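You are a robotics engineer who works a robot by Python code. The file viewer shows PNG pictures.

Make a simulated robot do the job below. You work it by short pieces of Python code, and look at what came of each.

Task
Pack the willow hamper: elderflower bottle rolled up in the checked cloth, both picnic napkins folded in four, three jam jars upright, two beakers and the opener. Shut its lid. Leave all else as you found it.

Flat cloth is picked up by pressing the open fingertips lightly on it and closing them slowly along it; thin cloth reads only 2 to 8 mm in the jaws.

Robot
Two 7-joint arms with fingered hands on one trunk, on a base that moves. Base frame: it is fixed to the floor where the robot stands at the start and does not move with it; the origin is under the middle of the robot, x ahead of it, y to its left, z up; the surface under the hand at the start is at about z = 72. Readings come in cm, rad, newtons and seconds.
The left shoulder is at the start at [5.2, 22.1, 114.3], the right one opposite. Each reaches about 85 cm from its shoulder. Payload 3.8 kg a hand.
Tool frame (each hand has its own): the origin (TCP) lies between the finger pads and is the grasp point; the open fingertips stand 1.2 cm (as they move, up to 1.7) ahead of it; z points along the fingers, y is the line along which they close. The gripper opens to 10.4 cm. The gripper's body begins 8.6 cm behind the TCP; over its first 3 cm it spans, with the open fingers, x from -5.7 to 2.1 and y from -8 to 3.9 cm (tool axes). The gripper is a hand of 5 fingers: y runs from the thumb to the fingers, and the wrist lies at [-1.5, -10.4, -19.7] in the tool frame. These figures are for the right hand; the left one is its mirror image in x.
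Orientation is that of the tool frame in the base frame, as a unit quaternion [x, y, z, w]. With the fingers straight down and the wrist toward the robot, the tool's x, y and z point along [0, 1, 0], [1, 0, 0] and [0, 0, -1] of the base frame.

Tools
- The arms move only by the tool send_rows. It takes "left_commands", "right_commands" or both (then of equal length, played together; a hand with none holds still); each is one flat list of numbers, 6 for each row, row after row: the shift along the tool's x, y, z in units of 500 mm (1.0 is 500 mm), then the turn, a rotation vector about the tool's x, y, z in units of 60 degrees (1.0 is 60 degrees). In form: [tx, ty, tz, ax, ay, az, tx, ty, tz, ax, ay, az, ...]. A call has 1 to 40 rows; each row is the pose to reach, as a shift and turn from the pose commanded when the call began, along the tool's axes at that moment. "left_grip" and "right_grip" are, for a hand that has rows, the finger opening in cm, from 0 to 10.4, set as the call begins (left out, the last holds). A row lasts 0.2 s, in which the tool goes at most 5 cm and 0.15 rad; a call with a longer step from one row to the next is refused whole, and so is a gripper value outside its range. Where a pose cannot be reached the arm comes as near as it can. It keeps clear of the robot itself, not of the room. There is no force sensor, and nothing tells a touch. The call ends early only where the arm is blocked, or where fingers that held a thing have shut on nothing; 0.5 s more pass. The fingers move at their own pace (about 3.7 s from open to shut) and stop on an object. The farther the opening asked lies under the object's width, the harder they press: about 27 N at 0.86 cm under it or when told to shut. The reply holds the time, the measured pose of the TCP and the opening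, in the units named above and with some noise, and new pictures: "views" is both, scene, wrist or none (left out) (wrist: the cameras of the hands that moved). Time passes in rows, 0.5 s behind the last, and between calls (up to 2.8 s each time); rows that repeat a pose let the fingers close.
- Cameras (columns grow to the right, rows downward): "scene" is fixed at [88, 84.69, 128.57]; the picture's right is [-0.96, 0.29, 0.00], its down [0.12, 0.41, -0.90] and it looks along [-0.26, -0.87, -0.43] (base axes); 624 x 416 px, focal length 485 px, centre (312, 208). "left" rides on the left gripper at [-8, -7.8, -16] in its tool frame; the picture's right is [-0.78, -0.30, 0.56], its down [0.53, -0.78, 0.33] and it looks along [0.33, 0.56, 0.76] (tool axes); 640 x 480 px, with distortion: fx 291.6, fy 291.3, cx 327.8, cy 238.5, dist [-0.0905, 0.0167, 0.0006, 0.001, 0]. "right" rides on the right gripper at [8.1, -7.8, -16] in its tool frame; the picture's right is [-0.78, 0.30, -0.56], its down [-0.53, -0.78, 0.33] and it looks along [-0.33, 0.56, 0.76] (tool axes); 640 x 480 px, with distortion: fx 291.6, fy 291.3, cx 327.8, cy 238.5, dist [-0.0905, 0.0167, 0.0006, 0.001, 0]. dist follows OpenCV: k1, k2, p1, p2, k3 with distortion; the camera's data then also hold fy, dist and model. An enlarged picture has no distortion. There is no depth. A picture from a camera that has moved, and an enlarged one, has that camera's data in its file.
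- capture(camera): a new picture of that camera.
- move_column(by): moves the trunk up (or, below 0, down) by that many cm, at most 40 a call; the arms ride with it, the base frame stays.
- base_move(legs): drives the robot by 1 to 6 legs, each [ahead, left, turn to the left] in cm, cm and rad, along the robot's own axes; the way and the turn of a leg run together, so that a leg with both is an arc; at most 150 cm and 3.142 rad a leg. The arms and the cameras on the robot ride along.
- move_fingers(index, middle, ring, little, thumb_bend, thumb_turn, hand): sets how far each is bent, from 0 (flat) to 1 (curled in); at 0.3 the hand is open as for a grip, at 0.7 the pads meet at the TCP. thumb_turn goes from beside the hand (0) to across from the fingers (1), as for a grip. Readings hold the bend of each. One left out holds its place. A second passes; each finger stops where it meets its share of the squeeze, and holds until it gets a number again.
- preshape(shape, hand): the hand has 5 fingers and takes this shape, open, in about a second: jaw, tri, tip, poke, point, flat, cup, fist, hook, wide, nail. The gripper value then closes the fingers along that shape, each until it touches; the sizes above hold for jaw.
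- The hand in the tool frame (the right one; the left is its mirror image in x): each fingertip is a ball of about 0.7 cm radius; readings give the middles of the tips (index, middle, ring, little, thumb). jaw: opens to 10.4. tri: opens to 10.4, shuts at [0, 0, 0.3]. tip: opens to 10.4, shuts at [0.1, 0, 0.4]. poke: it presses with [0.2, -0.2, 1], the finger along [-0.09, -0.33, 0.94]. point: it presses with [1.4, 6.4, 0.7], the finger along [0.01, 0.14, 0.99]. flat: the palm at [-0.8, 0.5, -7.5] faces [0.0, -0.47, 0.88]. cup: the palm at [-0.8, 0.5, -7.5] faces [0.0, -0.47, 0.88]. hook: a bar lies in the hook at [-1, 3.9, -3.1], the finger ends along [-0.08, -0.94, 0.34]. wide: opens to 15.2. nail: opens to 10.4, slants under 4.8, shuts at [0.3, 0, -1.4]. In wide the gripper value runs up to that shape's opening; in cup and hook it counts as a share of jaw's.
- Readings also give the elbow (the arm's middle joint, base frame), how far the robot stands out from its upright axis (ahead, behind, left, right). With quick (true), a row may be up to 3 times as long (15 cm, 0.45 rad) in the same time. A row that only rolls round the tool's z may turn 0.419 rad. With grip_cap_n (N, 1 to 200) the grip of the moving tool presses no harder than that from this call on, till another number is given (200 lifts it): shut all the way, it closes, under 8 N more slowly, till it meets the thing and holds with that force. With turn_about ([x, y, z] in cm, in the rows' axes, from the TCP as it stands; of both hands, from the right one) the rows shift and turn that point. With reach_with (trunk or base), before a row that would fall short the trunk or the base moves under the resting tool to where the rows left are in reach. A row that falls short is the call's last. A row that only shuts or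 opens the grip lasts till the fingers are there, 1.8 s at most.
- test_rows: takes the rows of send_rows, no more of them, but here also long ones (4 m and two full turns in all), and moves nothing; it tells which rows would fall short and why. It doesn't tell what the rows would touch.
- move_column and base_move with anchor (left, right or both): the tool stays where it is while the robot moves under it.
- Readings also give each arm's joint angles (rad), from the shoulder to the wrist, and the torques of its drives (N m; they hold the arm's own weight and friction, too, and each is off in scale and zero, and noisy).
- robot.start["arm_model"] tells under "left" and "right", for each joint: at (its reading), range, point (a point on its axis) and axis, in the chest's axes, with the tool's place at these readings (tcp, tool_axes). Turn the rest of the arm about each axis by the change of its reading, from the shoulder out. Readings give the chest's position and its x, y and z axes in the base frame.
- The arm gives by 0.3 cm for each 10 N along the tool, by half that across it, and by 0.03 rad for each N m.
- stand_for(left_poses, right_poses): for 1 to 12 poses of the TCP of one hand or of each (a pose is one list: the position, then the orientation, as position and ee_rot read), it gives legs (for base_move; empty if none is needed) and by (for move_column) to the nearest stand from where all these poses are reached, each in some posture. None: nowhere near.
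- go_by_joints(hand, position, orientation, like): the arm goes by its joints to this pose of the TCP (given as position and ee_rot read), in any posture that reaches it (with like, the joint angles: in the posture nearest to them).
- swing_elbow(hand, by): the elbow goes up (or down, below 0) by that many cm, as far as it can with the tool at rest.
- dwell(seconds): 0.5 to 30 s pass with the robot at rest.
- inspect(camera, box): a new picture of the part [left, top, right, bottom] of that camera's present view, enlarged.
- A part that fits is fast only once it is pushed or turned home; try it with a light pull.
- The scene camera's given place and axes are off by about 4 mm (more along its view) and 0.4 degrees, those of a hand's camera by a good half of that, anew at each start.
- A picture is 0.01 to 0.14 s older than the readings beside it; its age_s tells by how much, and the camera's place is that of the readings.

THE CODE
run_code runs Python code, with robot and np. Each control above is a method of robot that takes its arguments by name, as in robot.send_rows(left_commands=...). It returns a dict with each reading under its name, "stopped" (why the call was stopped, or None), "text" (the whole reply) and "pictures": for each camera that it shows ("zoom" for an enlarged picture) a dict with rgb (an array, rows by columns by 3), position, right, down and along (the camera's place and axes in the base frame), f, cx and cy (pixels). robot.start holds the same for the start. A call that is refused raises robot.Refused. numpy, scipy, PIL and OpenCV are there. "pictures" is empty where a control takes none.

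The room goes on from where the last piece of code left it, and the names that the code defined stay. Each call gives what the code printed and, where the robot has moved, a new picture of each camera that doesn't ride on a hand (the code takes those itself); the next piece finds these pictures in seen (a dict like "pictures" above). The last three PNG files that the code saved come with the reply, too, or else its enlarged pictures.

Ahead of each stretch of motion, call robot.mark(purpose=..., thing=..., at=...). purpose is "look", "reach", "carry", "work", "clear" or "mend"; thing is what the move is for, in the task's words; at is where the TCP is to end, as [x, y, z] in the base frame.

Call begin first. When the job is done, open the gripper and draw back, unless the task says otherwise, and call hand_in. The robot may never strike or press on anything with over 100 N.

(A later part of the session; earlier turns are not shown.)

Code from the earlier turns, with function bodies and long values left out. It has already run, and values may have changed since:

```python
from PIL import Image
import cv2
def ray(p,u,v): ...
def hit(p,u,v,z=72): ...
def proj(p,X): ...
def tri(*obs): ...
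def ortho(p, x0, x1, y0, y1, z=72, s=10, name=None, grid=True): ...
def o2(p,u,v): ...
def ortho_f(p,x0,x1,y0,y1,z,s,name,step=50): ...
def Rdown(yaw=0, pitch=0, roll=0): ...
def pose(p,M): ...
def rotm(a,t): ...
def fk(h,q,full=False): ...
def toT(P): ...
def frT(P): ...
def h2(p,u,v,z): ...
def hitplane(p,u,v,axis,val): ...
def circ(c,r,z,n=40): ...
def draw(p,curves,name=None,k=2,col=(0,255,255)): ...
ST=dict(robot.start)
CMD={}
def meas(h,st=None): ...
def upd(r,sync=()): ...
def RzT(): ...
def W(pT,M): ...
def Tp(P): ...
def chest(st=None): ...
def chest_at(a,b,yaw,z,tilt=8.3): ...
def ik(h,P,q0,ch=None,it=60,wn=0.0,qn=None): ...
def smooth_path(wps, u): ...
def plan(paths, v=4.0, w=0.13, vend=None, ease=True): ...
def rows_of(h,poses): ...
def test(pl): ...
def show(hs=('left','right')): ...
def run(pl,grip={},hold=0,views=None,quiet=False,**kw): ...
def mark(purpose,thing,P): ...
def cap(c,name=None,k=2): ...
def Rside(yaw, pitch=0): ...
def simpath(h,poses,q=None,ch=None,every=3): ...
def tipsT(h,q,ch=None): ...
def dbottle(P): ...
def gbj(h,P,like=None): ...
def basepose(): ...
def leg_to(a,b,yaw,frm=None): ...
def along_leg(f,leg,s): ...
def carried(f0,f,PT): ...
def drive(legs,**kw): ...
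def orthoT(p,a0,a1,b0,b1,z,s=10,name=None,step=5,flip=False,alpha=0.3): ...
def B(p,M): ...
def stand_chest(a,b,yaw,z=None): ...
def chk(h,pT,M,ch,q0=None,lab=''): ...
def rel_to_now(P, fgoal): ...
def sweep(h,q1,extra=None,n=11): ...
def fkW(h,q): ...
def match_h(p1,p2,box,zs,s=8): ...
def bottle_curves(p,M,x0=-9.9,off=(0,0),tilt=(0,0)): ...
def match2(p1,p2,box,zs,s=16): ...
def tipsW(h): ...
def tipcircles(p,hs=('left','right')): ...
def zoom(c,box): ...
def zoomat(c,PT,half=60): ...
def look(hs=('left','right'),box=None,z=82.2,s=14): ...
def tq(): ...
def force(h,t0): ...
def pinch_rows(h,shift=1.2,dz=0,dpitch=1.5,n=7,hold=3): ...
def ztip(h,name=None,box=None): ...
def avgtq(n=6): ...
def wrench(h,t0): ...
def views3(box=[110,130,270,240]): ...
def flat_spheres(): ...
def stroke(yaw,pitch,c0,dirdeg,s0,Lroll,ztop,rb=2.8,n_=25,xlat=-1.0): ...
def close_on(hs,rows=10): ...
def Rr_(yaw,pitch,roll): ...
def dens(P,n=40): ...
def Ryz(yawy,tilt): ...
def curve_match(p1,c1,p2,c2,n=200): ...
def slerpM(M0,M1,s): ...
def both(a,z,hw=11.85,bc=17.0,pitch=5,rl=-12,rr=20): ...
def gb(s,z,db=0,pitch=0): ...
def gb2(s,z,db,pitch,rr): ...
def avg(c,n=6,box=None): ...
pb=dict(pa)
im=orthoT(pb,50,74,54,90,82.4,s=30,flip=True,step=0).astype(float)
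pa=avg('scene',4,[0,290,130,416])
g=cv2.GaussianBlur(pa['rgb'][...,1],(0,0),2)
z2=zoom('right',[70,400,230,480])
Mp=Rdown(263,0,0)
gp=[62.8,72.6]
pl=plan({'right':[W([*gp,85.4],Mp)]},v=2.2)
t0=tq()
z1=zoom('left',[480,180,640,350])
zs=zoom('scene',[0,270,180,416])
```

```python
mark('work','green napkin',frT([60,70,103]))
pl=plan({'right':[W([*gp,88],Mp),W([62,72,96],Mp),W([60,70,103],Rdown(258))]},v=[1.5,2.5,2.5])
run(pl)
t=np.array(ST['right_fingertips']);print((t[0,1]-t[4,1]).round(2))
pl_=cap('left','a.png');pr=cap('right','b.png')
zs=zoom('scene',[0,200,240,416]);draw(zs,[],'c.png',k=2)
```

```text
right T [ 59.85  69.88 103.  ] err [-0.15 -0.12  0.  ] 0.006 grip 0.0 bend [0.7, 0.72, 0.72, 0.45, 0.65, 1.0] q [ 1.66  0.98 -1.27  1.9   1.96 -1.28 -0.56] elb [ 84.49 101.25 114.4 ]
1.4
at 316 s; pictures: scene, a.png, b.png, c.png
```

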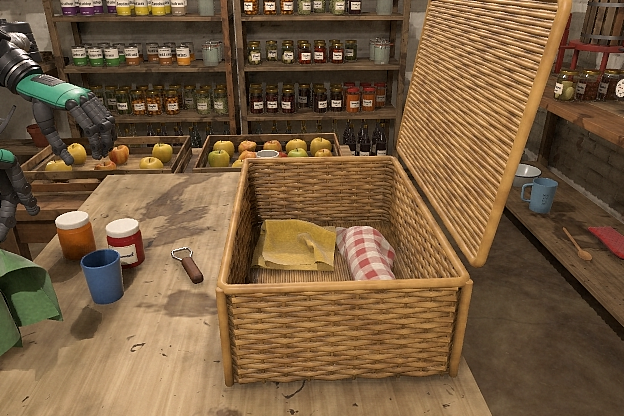

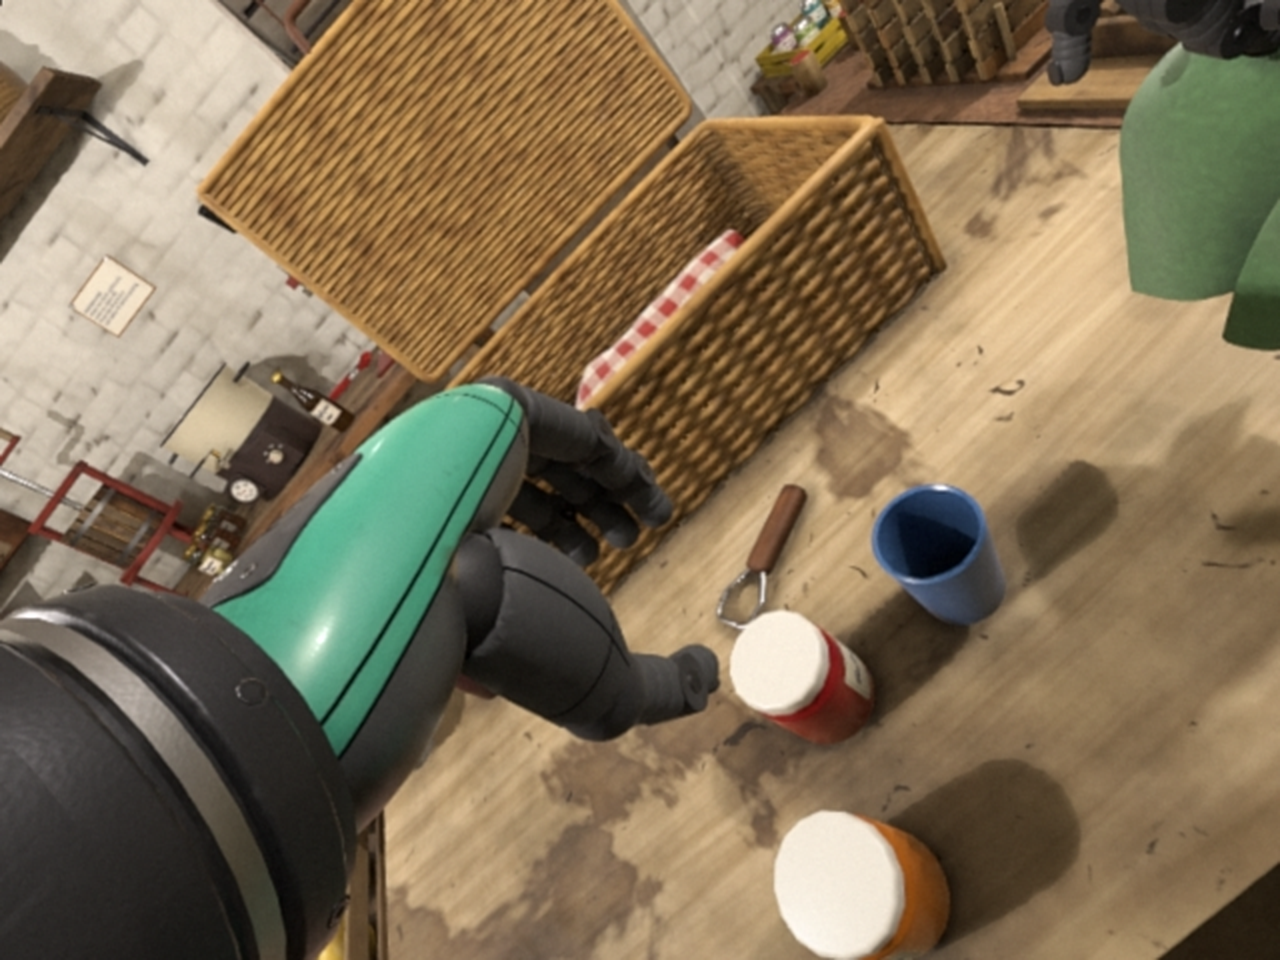

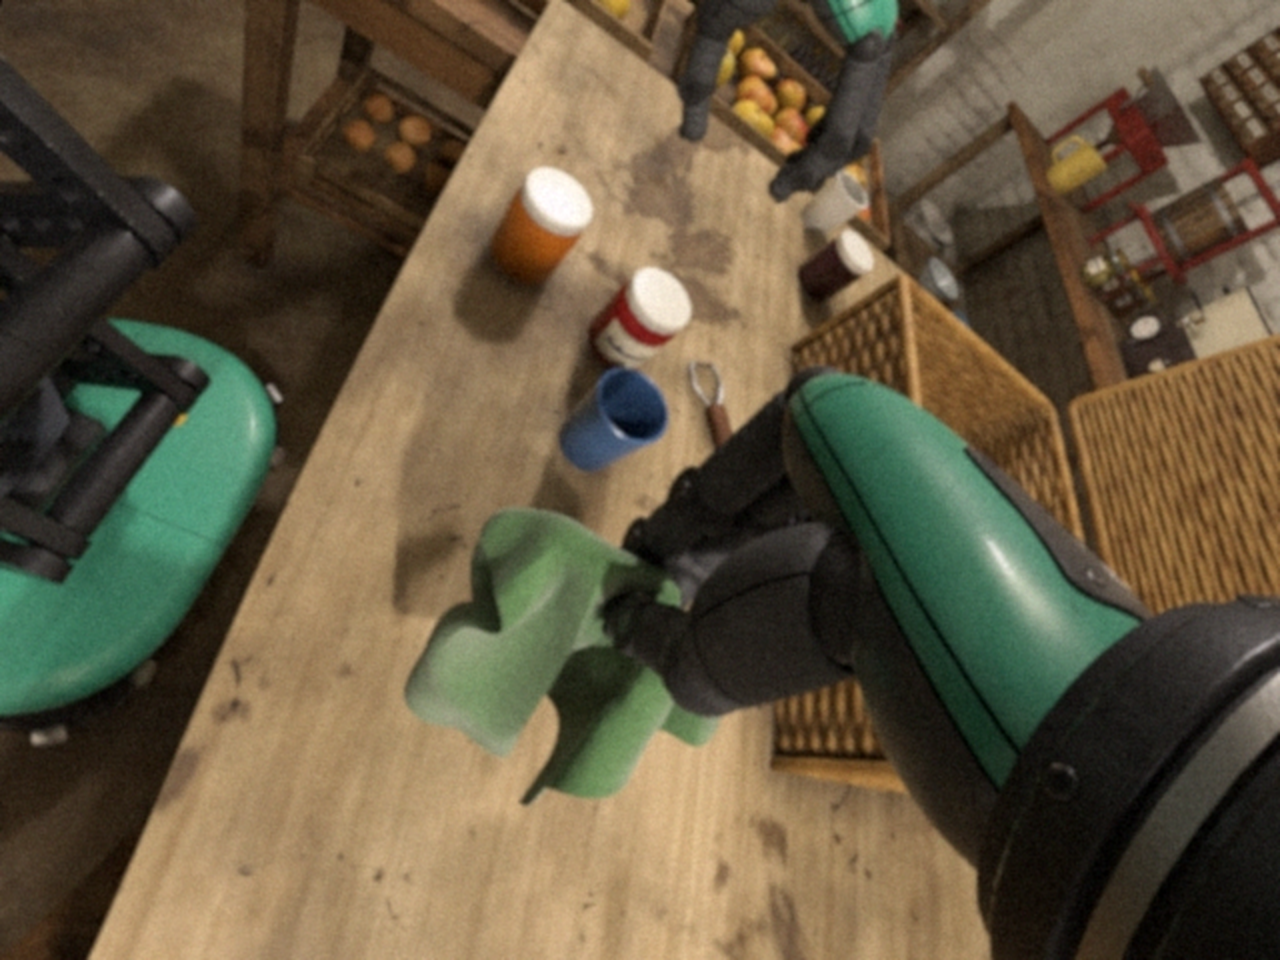

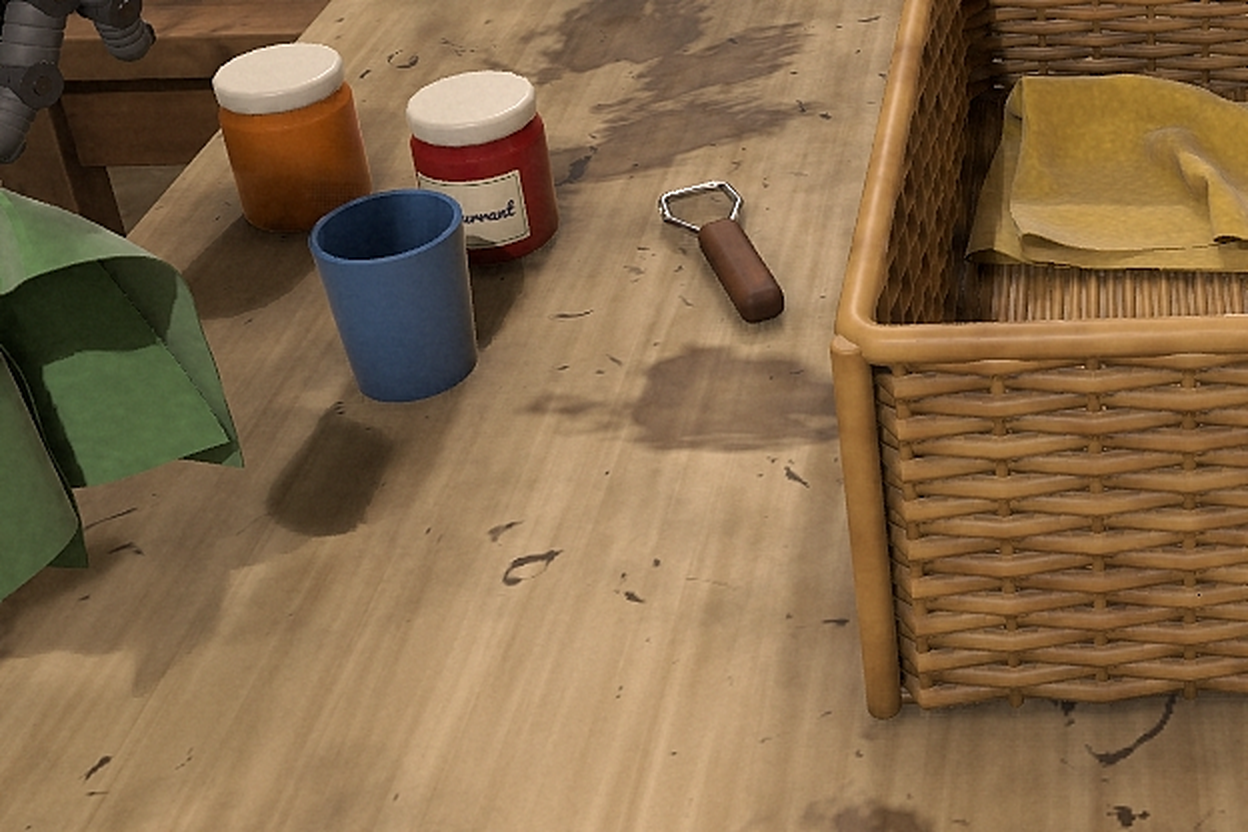

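```python
ch=stand_chest(94.5,40,210)
q=np.array(ST['right_joint angles'])
for s in np.linspace(0,1,5)[1:]:
    q=simpath('right',[CMD['right']],q,stand_chest(102.8+(94.5-102.8)*s,54.3+(40-54.3)*s,173.8+(210-173.8)*s))
```

```text
0 [ 1.62  1.4  -1.21  2.1   2.05 -1.27 -0.61] 0.0 0.00 elb [ 85.74 100.41 114.79] wr [ 60.7   80.53 122.72]
0 [ 1.6   1.84 -1.2   2.24  2.19 -1.27 -0.76] 0.0 0.00 elb [ 88.4   97.1  116.15] wr [ 60.7   80.53 122.72]
0 [ 1.66  2.27 -1.26  2.3   2.3  -1.36 -0.95] 0.0 0.00 elb [ 91.27  91.03 116.37] wr [ 60.7   80.53 122.72]
0 [ 2.18  2.57 -1.39  2.29  2.15 -1.81 -0.91] 0.0 0.00 elb [ 88.24  83.09 104.83] wr [ 60.7   80.53 122.72]
at 316 s; pictures: none, as the robot has not moved
```

```python
P1=W([48,64,113.5],Rdown(264,4))
pl=plan({'right':[P1]},v=3.5)
q=simpath('right',pl['right'],every=10)
for s in np.linspace(0,1,5)[1:]:
    q=simpath('right',[P1],q,stand_chest(102.8+(94.5-102.8)*s,54.3+(40-54.3)*s,173.8+(210-173.8)*s))
test(pl)
```

```text
0 [ 1.66  0.96 -1.26  1.87  1.97 -1.28 -0.57] 0.0 0.00 elb [ 84.11 100.89 114.5 ] wr [ 59.97  80.28 123.27]
6 [ 1.85  0.44 -1.22  1.11  2.04 -1.5  -0.8 ] 0.0 0.00 elb [ 74.69  89.53 119.31] wr [ 47.74  75.89 132.44]
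0 [ 1.81  0.84 -1.18  1.44  2.07 -1.51 -0.7 ] 0.0 0.00 elb [ 72.75  91.43 117.68] wr [ 47.74  75.89 132.44]
0 [ 1.77  1.23 -1.12  1.66  2.13 -1.53 -0.68] 0.0 0.00 elb [ 72.1   91.32 116.52] wr [ 47.74  75.89 132.44]
0 [ 1.75  1.62 -1.08  1.82  2.23 -1.57 -0.73] 0.0 0.00 elb [ 72.8   89.5  115.98] wr [ 47.74  75.89 132.44]
0 [ 1.78  2.   -1.07  1.9   2.33 -1.65 -0.82] 0.0 0.00 elb [ 74.1   85.68 115.29] wr [ 47.74  75.89 132.44]
7 rows: every row is in reach
at 316 s; pictures: scene
```

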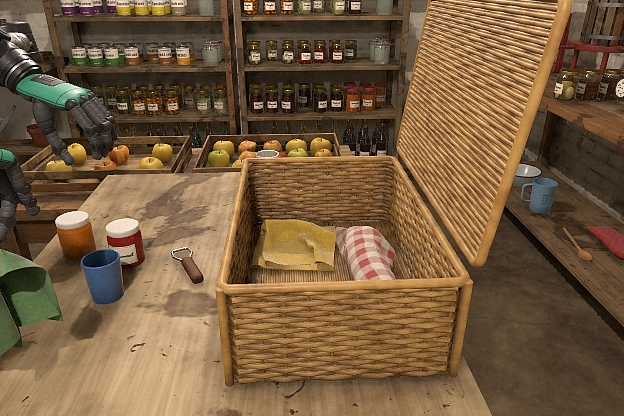

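```python
mark('carry','green napkin',frT([24,40,89]))
run(pl)
drive([leg_to(94.5,40,210)],anchor='right');show()
t=np.array(ST['right_fingertips']);print((t[0,1]-t[4,1]).round(2))
pr=cap('right','b.png')
zs=zoom('scene',[20,50,260,260]);draw(zs,[],'c.png',k=2)
```

```text
right T [ 47.91  63.83 113.53] err [-0.09 -0.17  0.03] 0.005 grip 0.0 bend [0.7, 0.72, 0.72, 0.45, 0.65, 1.0] q [ 1.85  0.43 -1.22  1.1   2.04 -1.51 -0.8 ] elb [ 74.48  89.27 119.33]
base [94.71 40.09] -150.4 None [51.0, 36.0, 56.0, 60.0] grips 4.52 0.0
left T [ 63.53   4.49 103.01] err [0. 0. 0.] 0.000 grip 4.52 bend [0.53, 0.52, 0.53, 0.53, 0.52, 1.0] q [ 1.74  1.28 -1.4   2.48  0.94 -1.22  1.11] elb [105.27 -10.93 115.22]
right T [ 48.1   64.21 113.48] err [0. 0. 0.] 0.000 grip 0.0 bend [0.7, 0.72, 0.72, 0.45, 0.65, 1.0] q [ 1.8   1.99 -1.09  1.88  2.32 -1.67 -0.82] elb [ 74.22  85.51 115.1 ]
1.4
at 324 s; pictures: scene, b.png, c.png
```

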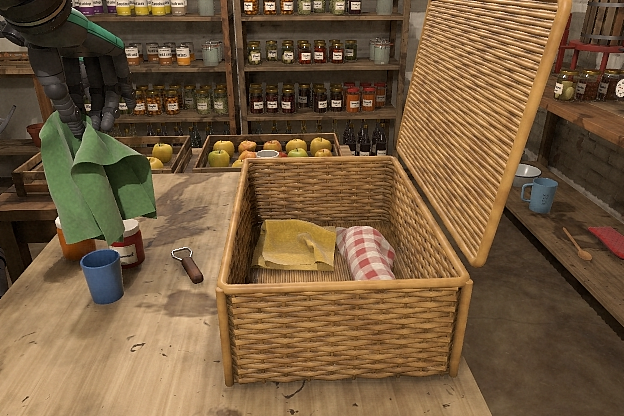

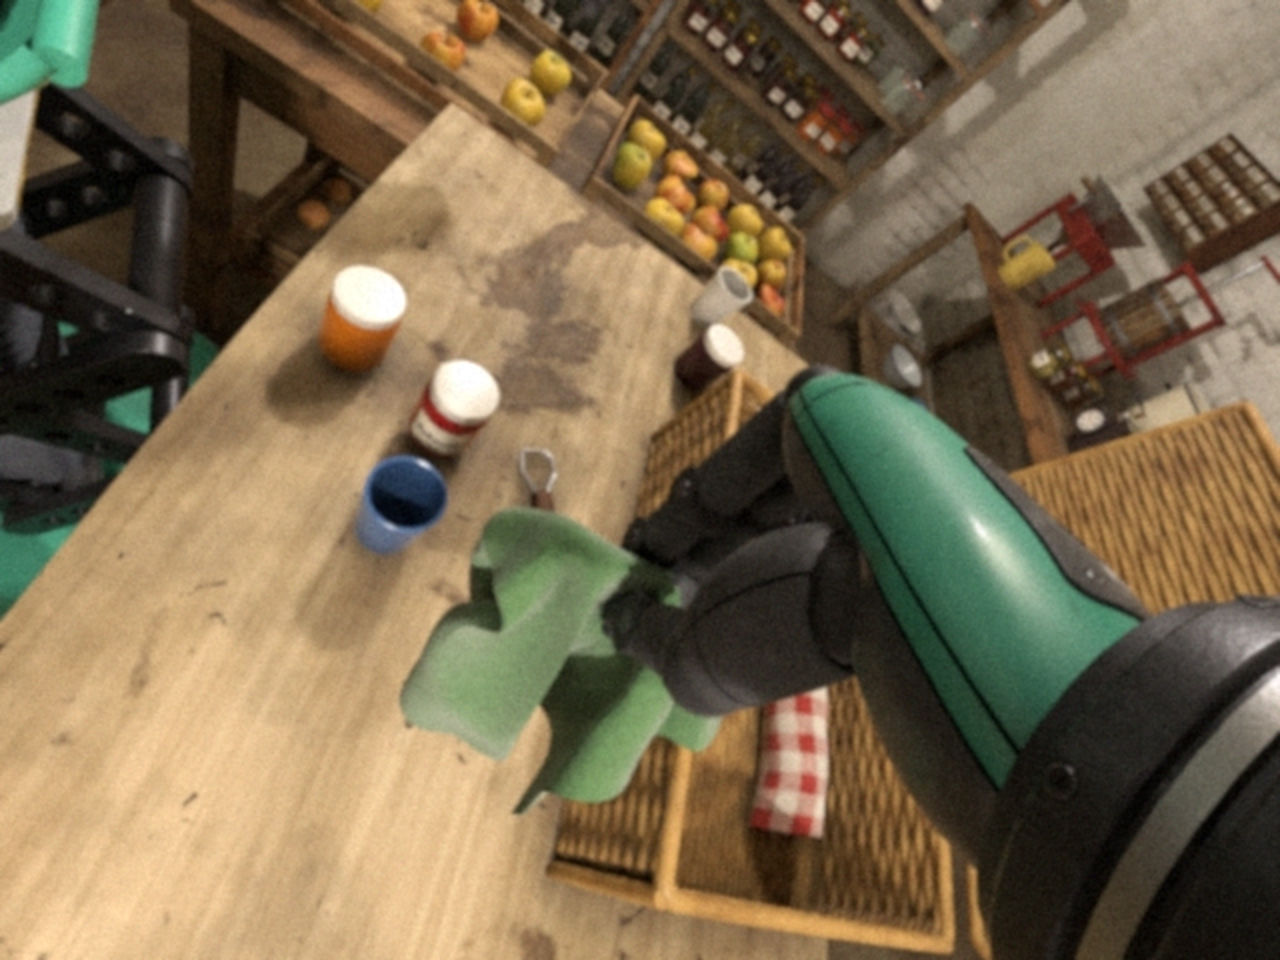

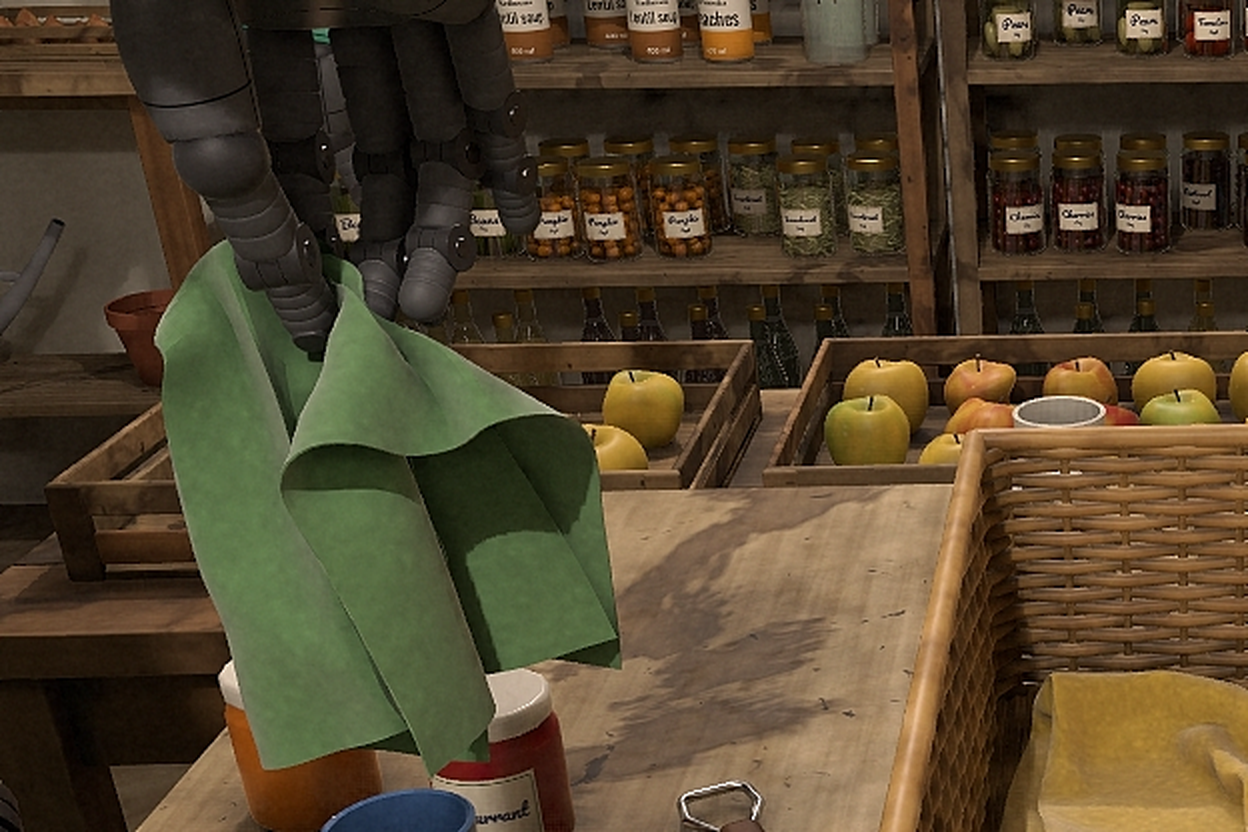

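```python
P=Tp(CMD['right'])[0]
for lab,obs in dict(cornerT=[o2(zs,435,775),o2(pr,517,812)],spineEnd=[o2(zs,262,770),o2(pr,500,757)],spineEnd2=[o2(zs,262,770),o2(pr,410,725)],sp=[o2(zs,157,345),o2(pr,403,700)],top=[o2(zs,225,242),o2(pr,515,510)],top2=[o2(zs,157,345),o2(pr,478,560)],flare=[o2(zs,285,480),o2(pr,590,803)],hem=[o2(zs,440,452),o2(pr,705,750)]).items():
    X,e_=tri(*obs);print(lab,(toT(X)-P).round(1),e_)
for b in(58,60,62,64): print('far corner',(hitplane(*o2(zs,620,668),1,b)-P).round(1))
```

```text
cornerT [ -2.8   6.8 -12.3] [0.03, 0.03]
spineEnd [  0.6   5.9 -11.3] [1.75, 1.75]
spineEnd2 [  3.    4.5 -13.2] [0.11, 0.11]
sp [ 4.6  4.7 -0.6] [1.49, 1.49]
top [ 4.2 -0.8  0.7] [1.14, 1.14]
top2 [ 5.1  0.8 -1.3] [0.19, 0.19]
flare [-0.8  6.6 -3. ] [0.44, 0.44]
hem [-4.4  4.3 -2.8] [0.88, 0.88]
far corner [ -4.7  -6.2 -15.5]
far corner [ -5.3  -4.2 -14.5]
far corner [ -5.9  -2.2 -13.5]
far corner [ -6.4  -0.2 -12.5]
at 324 s; pictures: none, as the robot has not moved
```

```python
path=[W([36,61.5,114.5],Rdown(267,8)),W([26,59,110],Rdown(270,6)),W([24.0,58,102],Rdown(271,2)),W([24.0,57,97.3],Rdown(273,0)),W([24.0,51.5,95.5],Rdown(278,0)),W([24.0,47,93.0],Rdown(280,0)),W([24.0,43,90.2],Rdown(280,0)),W([24.0,40.3,88.4],Rdown(280,0))]
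pl=plan({'right':path},v=[4,4,3,2.2,1.7,1.7,1.6,1.3])
print(np.array([toT(x[0]) for x in pl['right']]).round(1).tolist())
r=robot.test_rows(right_commands=rows_of('right',pl['right']));print(r['text'].split('\n')[0])
q=simpath('right',pl['right'],every=5)
```

```text
[[46.9, 63.9, 113.7], [43.4, 63.2, 114.2], [39.6, 62.3, 114.5], [35.8, 61.5, 114.5], [32.1, 60.6, 113.8], [28.6, 59.7, 112.2], [25.8, 58.9, 109.7], [24.8, 58.6, 107.0], [24.2, 58.2, 104.1], [24.0, 57.9, 101.4], [24.0, 57.6, 99.3], [24.0, 57.0, 97.3], [24.0, 55.5, 96.5], [24.0, 53.9, 96.2], [24.0, 52.3, 95.8], [24.0, 50.7, 95.1], [24.0, 49.2, 94.4], [24.0, 47.8, 93.5], [24.0, 46.4, 92.6], [24.0, 45.2, 91.7], [24.0, 43.9, 90.8], [24.0, 42.7, 90.0], [24.0, 41.6, 89.3], [24.0, 40.7, 88.6], [24.0, 40.3, 88.4]]
every row is in reach
0 [ 1.79  1.95 -1.08  1.84  2.31 -1.67 -0.82] 0.0 0.00 elb [ 73.    85.25 115.21] wr [ 46.55  76.05 132.54]
5 [ 1.77  1.29 -1.07  1.02  2.04 -1.77 -1.1 ] 0.0 0.00 elb [ 56.95  75.15 116.45] wr [ 27.28  72.5  130.5 ]
10 [ 1.58  1.15 -1.16  0.86  1.99 -1.61 -1.33] 0.0 0.00 elb [ 54.48  71.72 113.71] wr [ 22.14  68.26 118.89]
15 [ 1.52  1.02 -1.19  0.86  1.99 -1.55 -1.37] 0.0 0.00 elb [ 52.9   68.5  112.23] wr [ 20.98  60.83 114.87]
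20 [ 1.47  0.89 -1.21  0.83  1.97 -1.44 -1.36] 0.0 0.00 elb [ 51.76  64.88 110.53] wr [ 20.71  53.91 110.55]
24 [ 1.45  0.8  -1.22  0.78  1.96 -1.38 -1.35] 0.0 0.00 elb [ 51.3   62.43 109.6 ] wr [ 20.71  50.33 108.12]
at 324 s; pictures: scene
```

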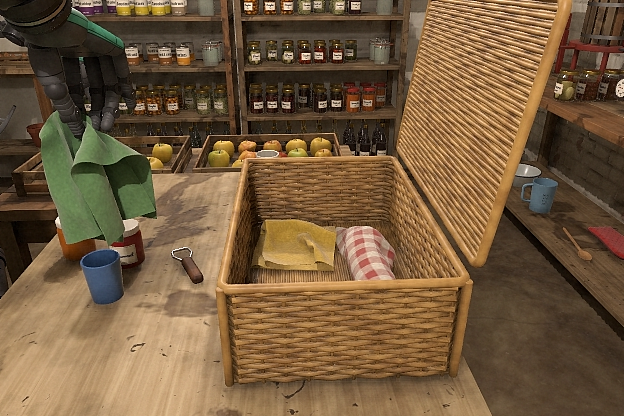

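```python
run(pl)
pr=cap('right','b.png')
zs=zoom('scene',[230,160,410,300]);draw(zs,[],'c.png',k=2)
```

```text
right T [23.98 40.28 88.35] err [-0.02 -0.02 -0.05] 0.005 grip 0.0 bend [0.7, 0.72, 0.72, 0.45, 0.65, 1.0] q [ 1.44  0.8  -1.2   0.78  1.94 -1.38 -1.35] elb [ 51.34  62.4  109.52]
at 330 s; pictures: scene, b.png, c.png
```

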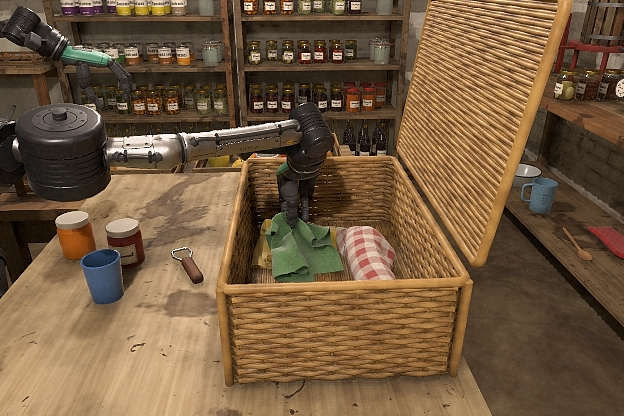

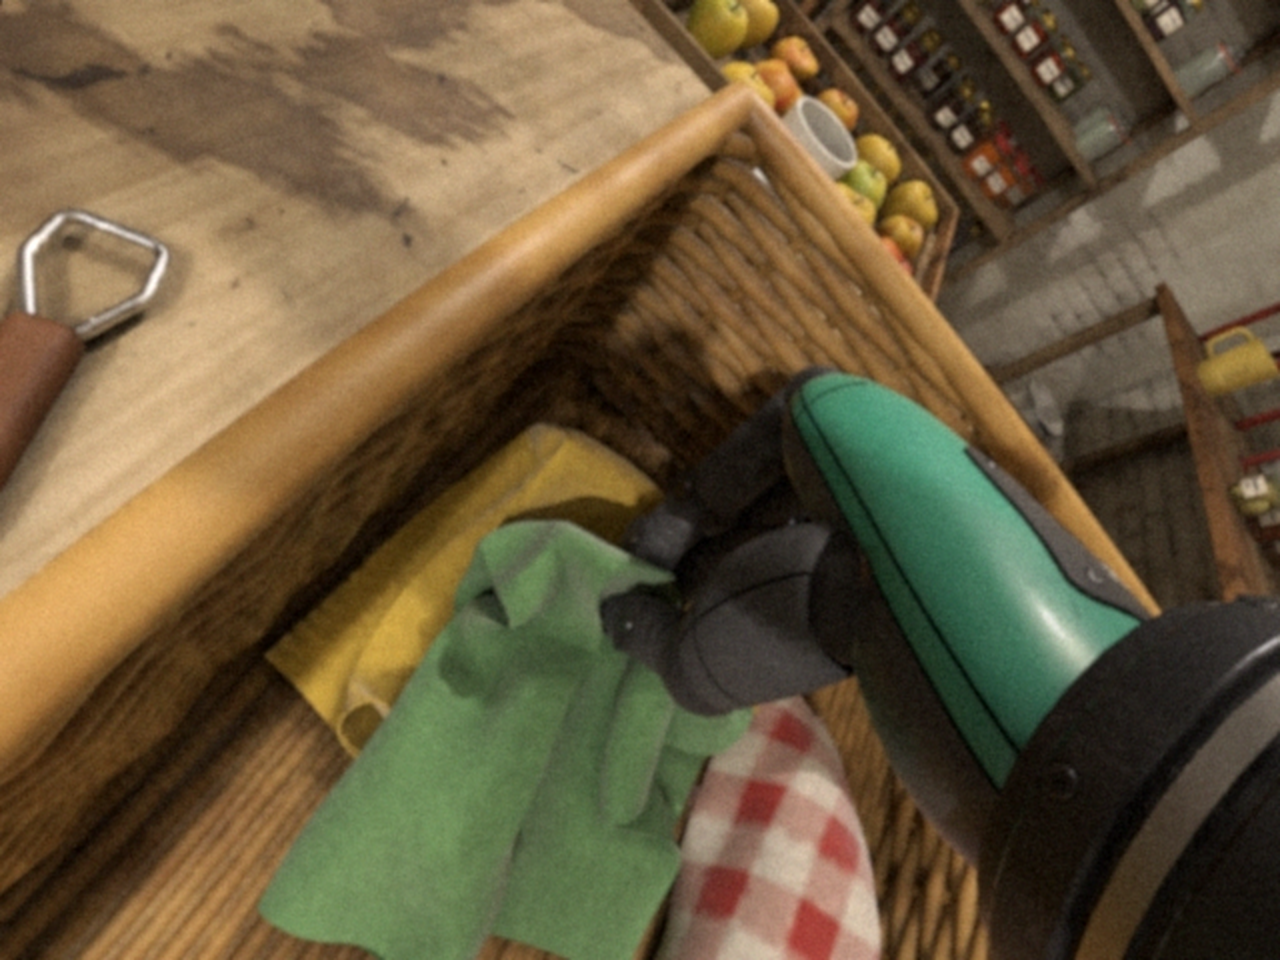

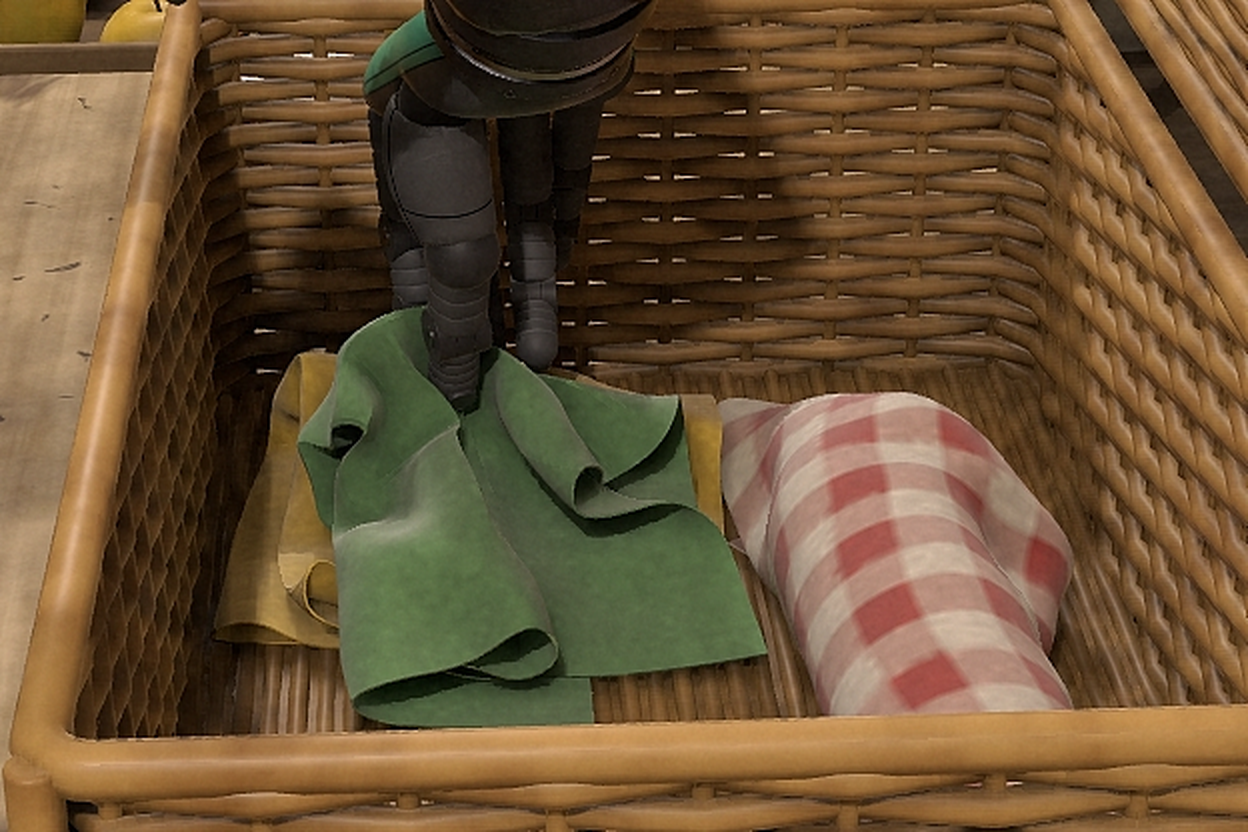

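```python
path=[W([24.0,43.5,92.5],Rdown(279,0)),W([24.0,48,101],Rdown(274,0)),W([25.5,48,112],Rdown(266,6)),W([35,39,116.5],Rdown(225,10)),W([48,27,116.5],Rdown(170,10,8))]
pl=plan({'right':path},v=[2,3,4,4,4],w=0.13)
r=robot.test_rows(right_commands=rows_of('right',pl['right']));print(len(pl['right']),r['text'].split('\n')[0])
q=simpath('right',pl['right'],every=3)
for yw in(160,150,140): simpath('right',[W([48,27,116.5],Rdown(yw,10,8))],q)
```

```text
23 every row is in reach
0 [ 1.44  0.81 -1.2   0.78  1.94 -1.39 -1.35] 0.0 0.00 elb [ 51.42  62.7  109.66] wr [ 20.72  50.82 108.57]
3 [ 1.51  0.92 -1.18  0.86  1.95 -1.47 -1.29] 0.0 0.00 elb [ 51.94  65.68 111.58] wr [ 20.95  54.74 113.75]
6 [ 1.64  1.01 -1.16  0.92  1.93 -1.58 -1.15] 0.0 0.00 elb [ 52.65  68.02 114.49] wr [ 22.08  58.47 122.15]
9 [ 1.77  1.11 -1.09  1.12  1.94 -1.55 -0.81] 0.0 0.00 elb [ 54.19  70.98 116.81] wr [ 26.79  60.21 131.58]
12 [ 1.8   1.28 -1.11  1.64  1.73 -1.31 -0.13] 0.0 0.00 elb [ 56.83  74.9  116.83] wr [ 37.16  54.65 133.8 ]
15 [ 1.88  1.24 -1.16  1.97  1.38 -1.38  0.61] 0.0 0.00 elb [ 56.28  74.06 117.7 ] wr [ 46.84  47.03 133.98]
18 [ 1.96  1.01 -1.22  2.1   1.16 -1.71  1.25] 0.0 0.00 elb [ 53.34  68.41 119.87] wr [ 55.12  38.57 133.71]
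21 [ 2.11  0.7  -1.37  2.04  1.19 -2.01  1.81] 0.0 0.00 elb [ 52.26  60.02 124.38] wr [ 61.54  29.82 133.7 ]
22 [ 2.16  0.66 -1.43  2.02  1.23 -2.01  1.88] 0.0 0.00 elb [ 52.67  59.29 125.66] wr [ 62.17  28.8  133.72]
0 [ 2.33  0.59 -1.62  1.95  1.37 -2.    2.06] 0.0 0.00 elb [ 54.4   58.   129.37] wr [ 62.27  26.32 133.72]
0 [ 2.45  0.49 -1.78  1.86  1.51 -2.    2.21] 0.0 0.00 elb [ 56.44  56.3  132.44] wr [ 61.93  23.85 133.72]
0 [ 2.53  0.39 -1.9   1.76  1.64 -2.    2.33] 0.0 0.00 elb [ 58.23  54.27 134.42] wr [ 61.17  21.48 133.72]
at 330 s; pictures: scene
```

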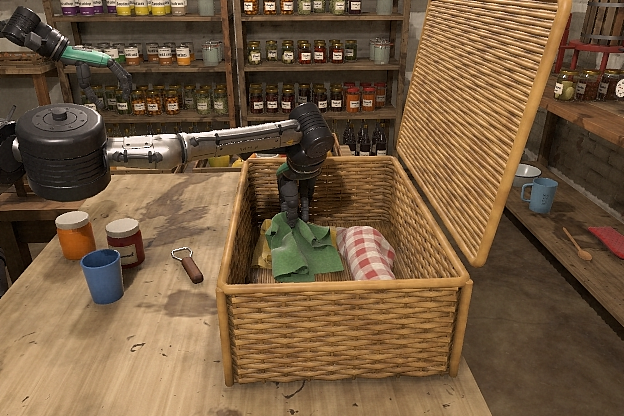

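```python
path=[W([24.0,43.5,92.5],Rdown(279,0)),W([24.0,48,101],Rdown(274,0)),W([25.5,48,112],Rdown(266,6)),W([34,38,116],Rdown(235,8)),W([46,24,116],Rdown(195,8,8))]
pl=plan({'right':path},v=[2,3,4,4,4],w=0.13)
mark('mend','green napkin',path[-1][0])
run(pl)
pr=cap('right','b.png');pl_=cap('left','a.png')
zs=zoom('scene',[100,0,400,290]);draw(zs,[],'c.png',k=2)
```

```text
right T [ 46.03  23.91 115.91] err [ 0.03 -0.09 -0.09] 0.006 grip 0.0 bend [0.7, 0.72, 0.72, 0.45, 0.66, 1.0] q [ 2.    0.76 -1.3   2.    1.18 -1.7   1.43] elb [ 51.74  61.59 122.1 ]
at 337 s; pictures: scene, b.png, a.png, c.png
```

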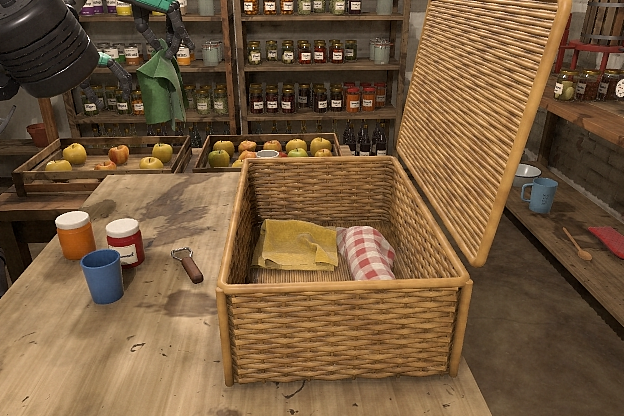

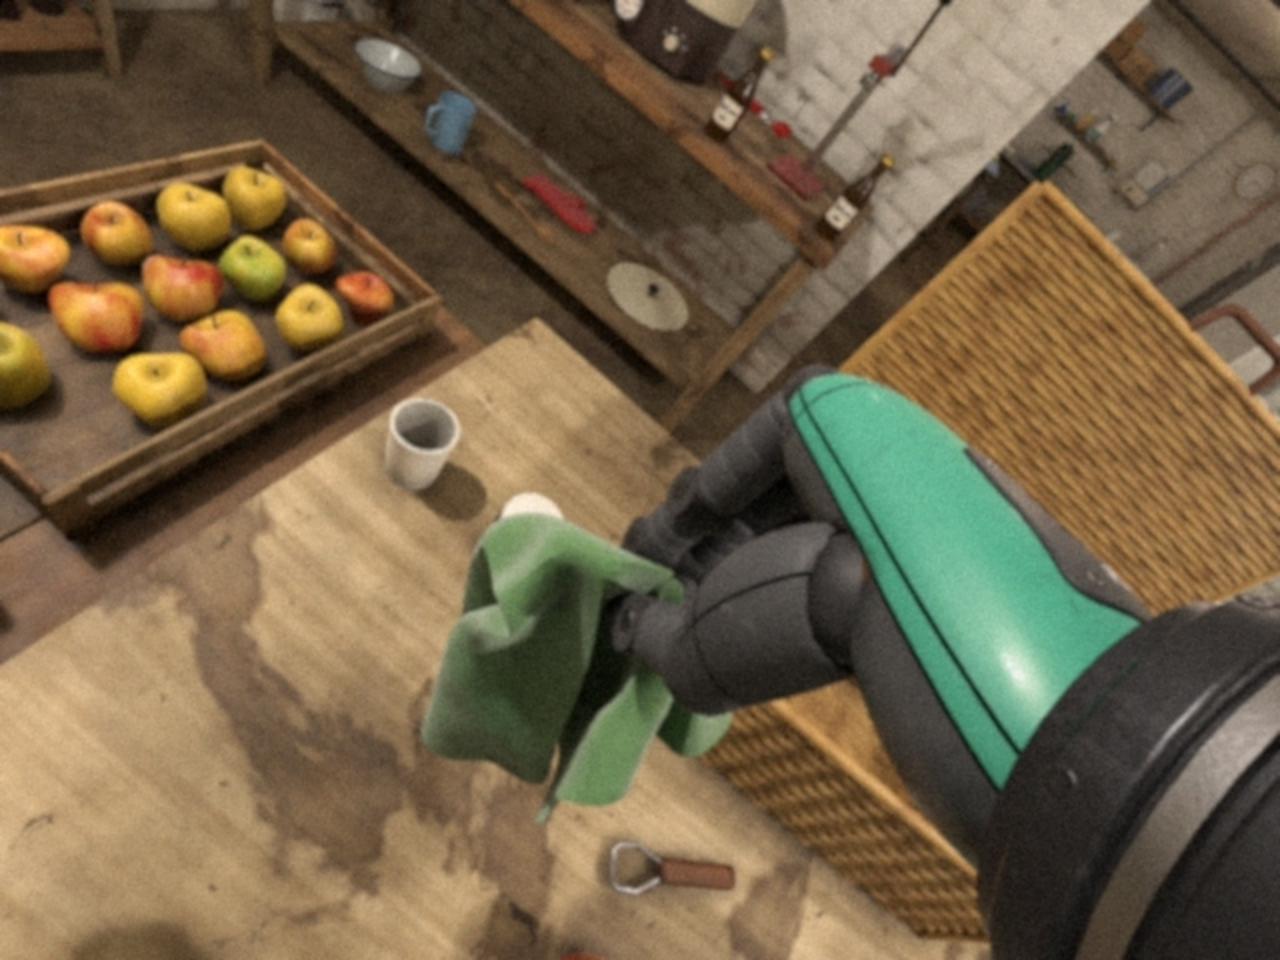

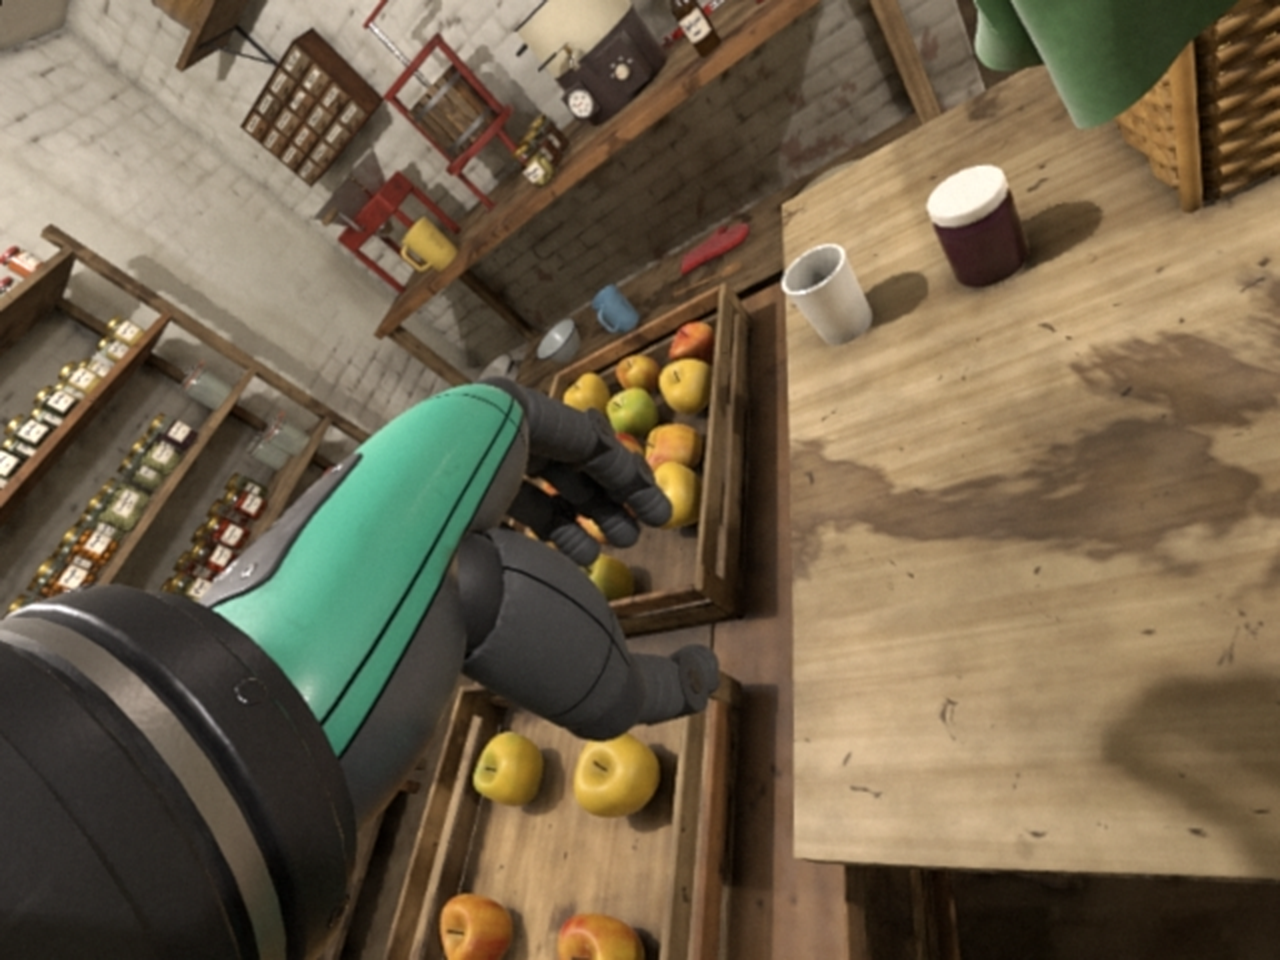

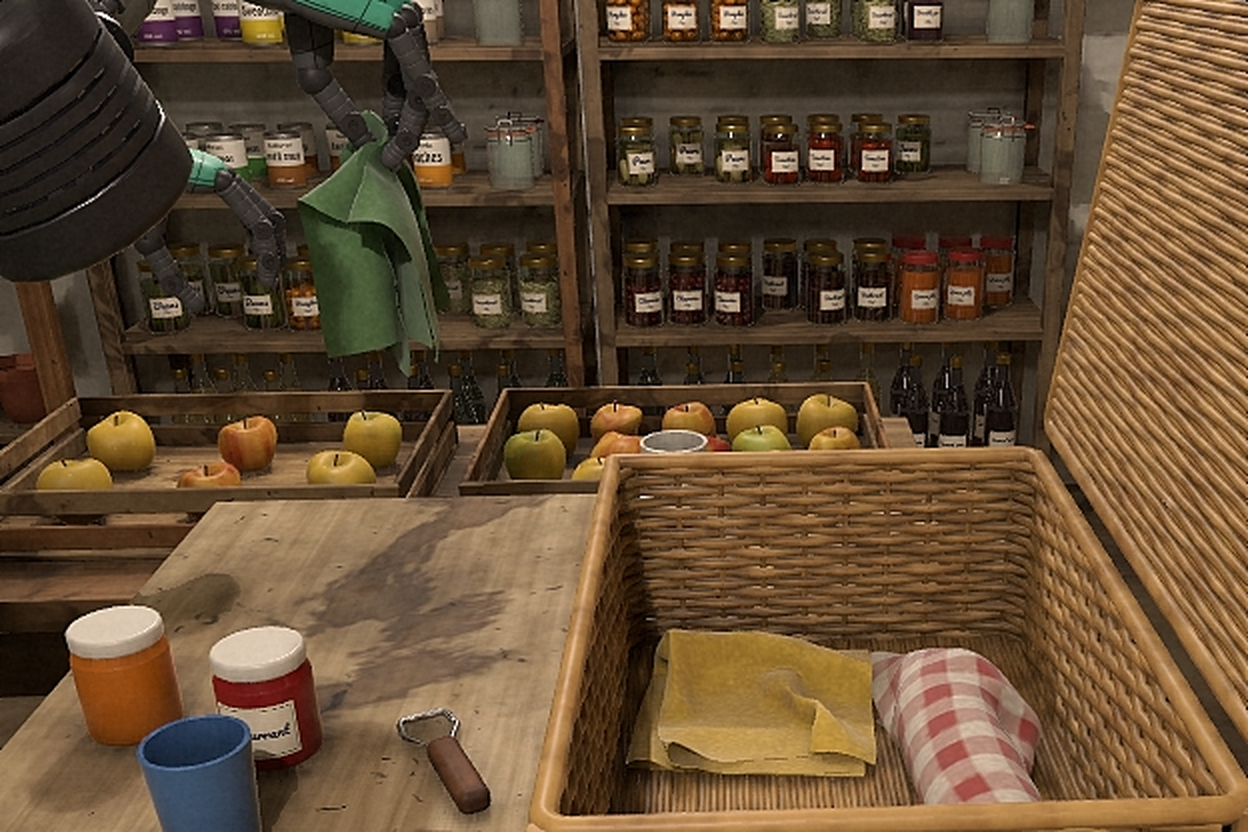

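```python
zs=zoom('scene',[110,30,230,130]);draw(zs,[],'c.png',k=2)
zr=zoom('right',[200,250,380,420]);draw(zr,[],'b.png',k=2)
```

```text
at 337 s; pictures: c.png, b.png
```

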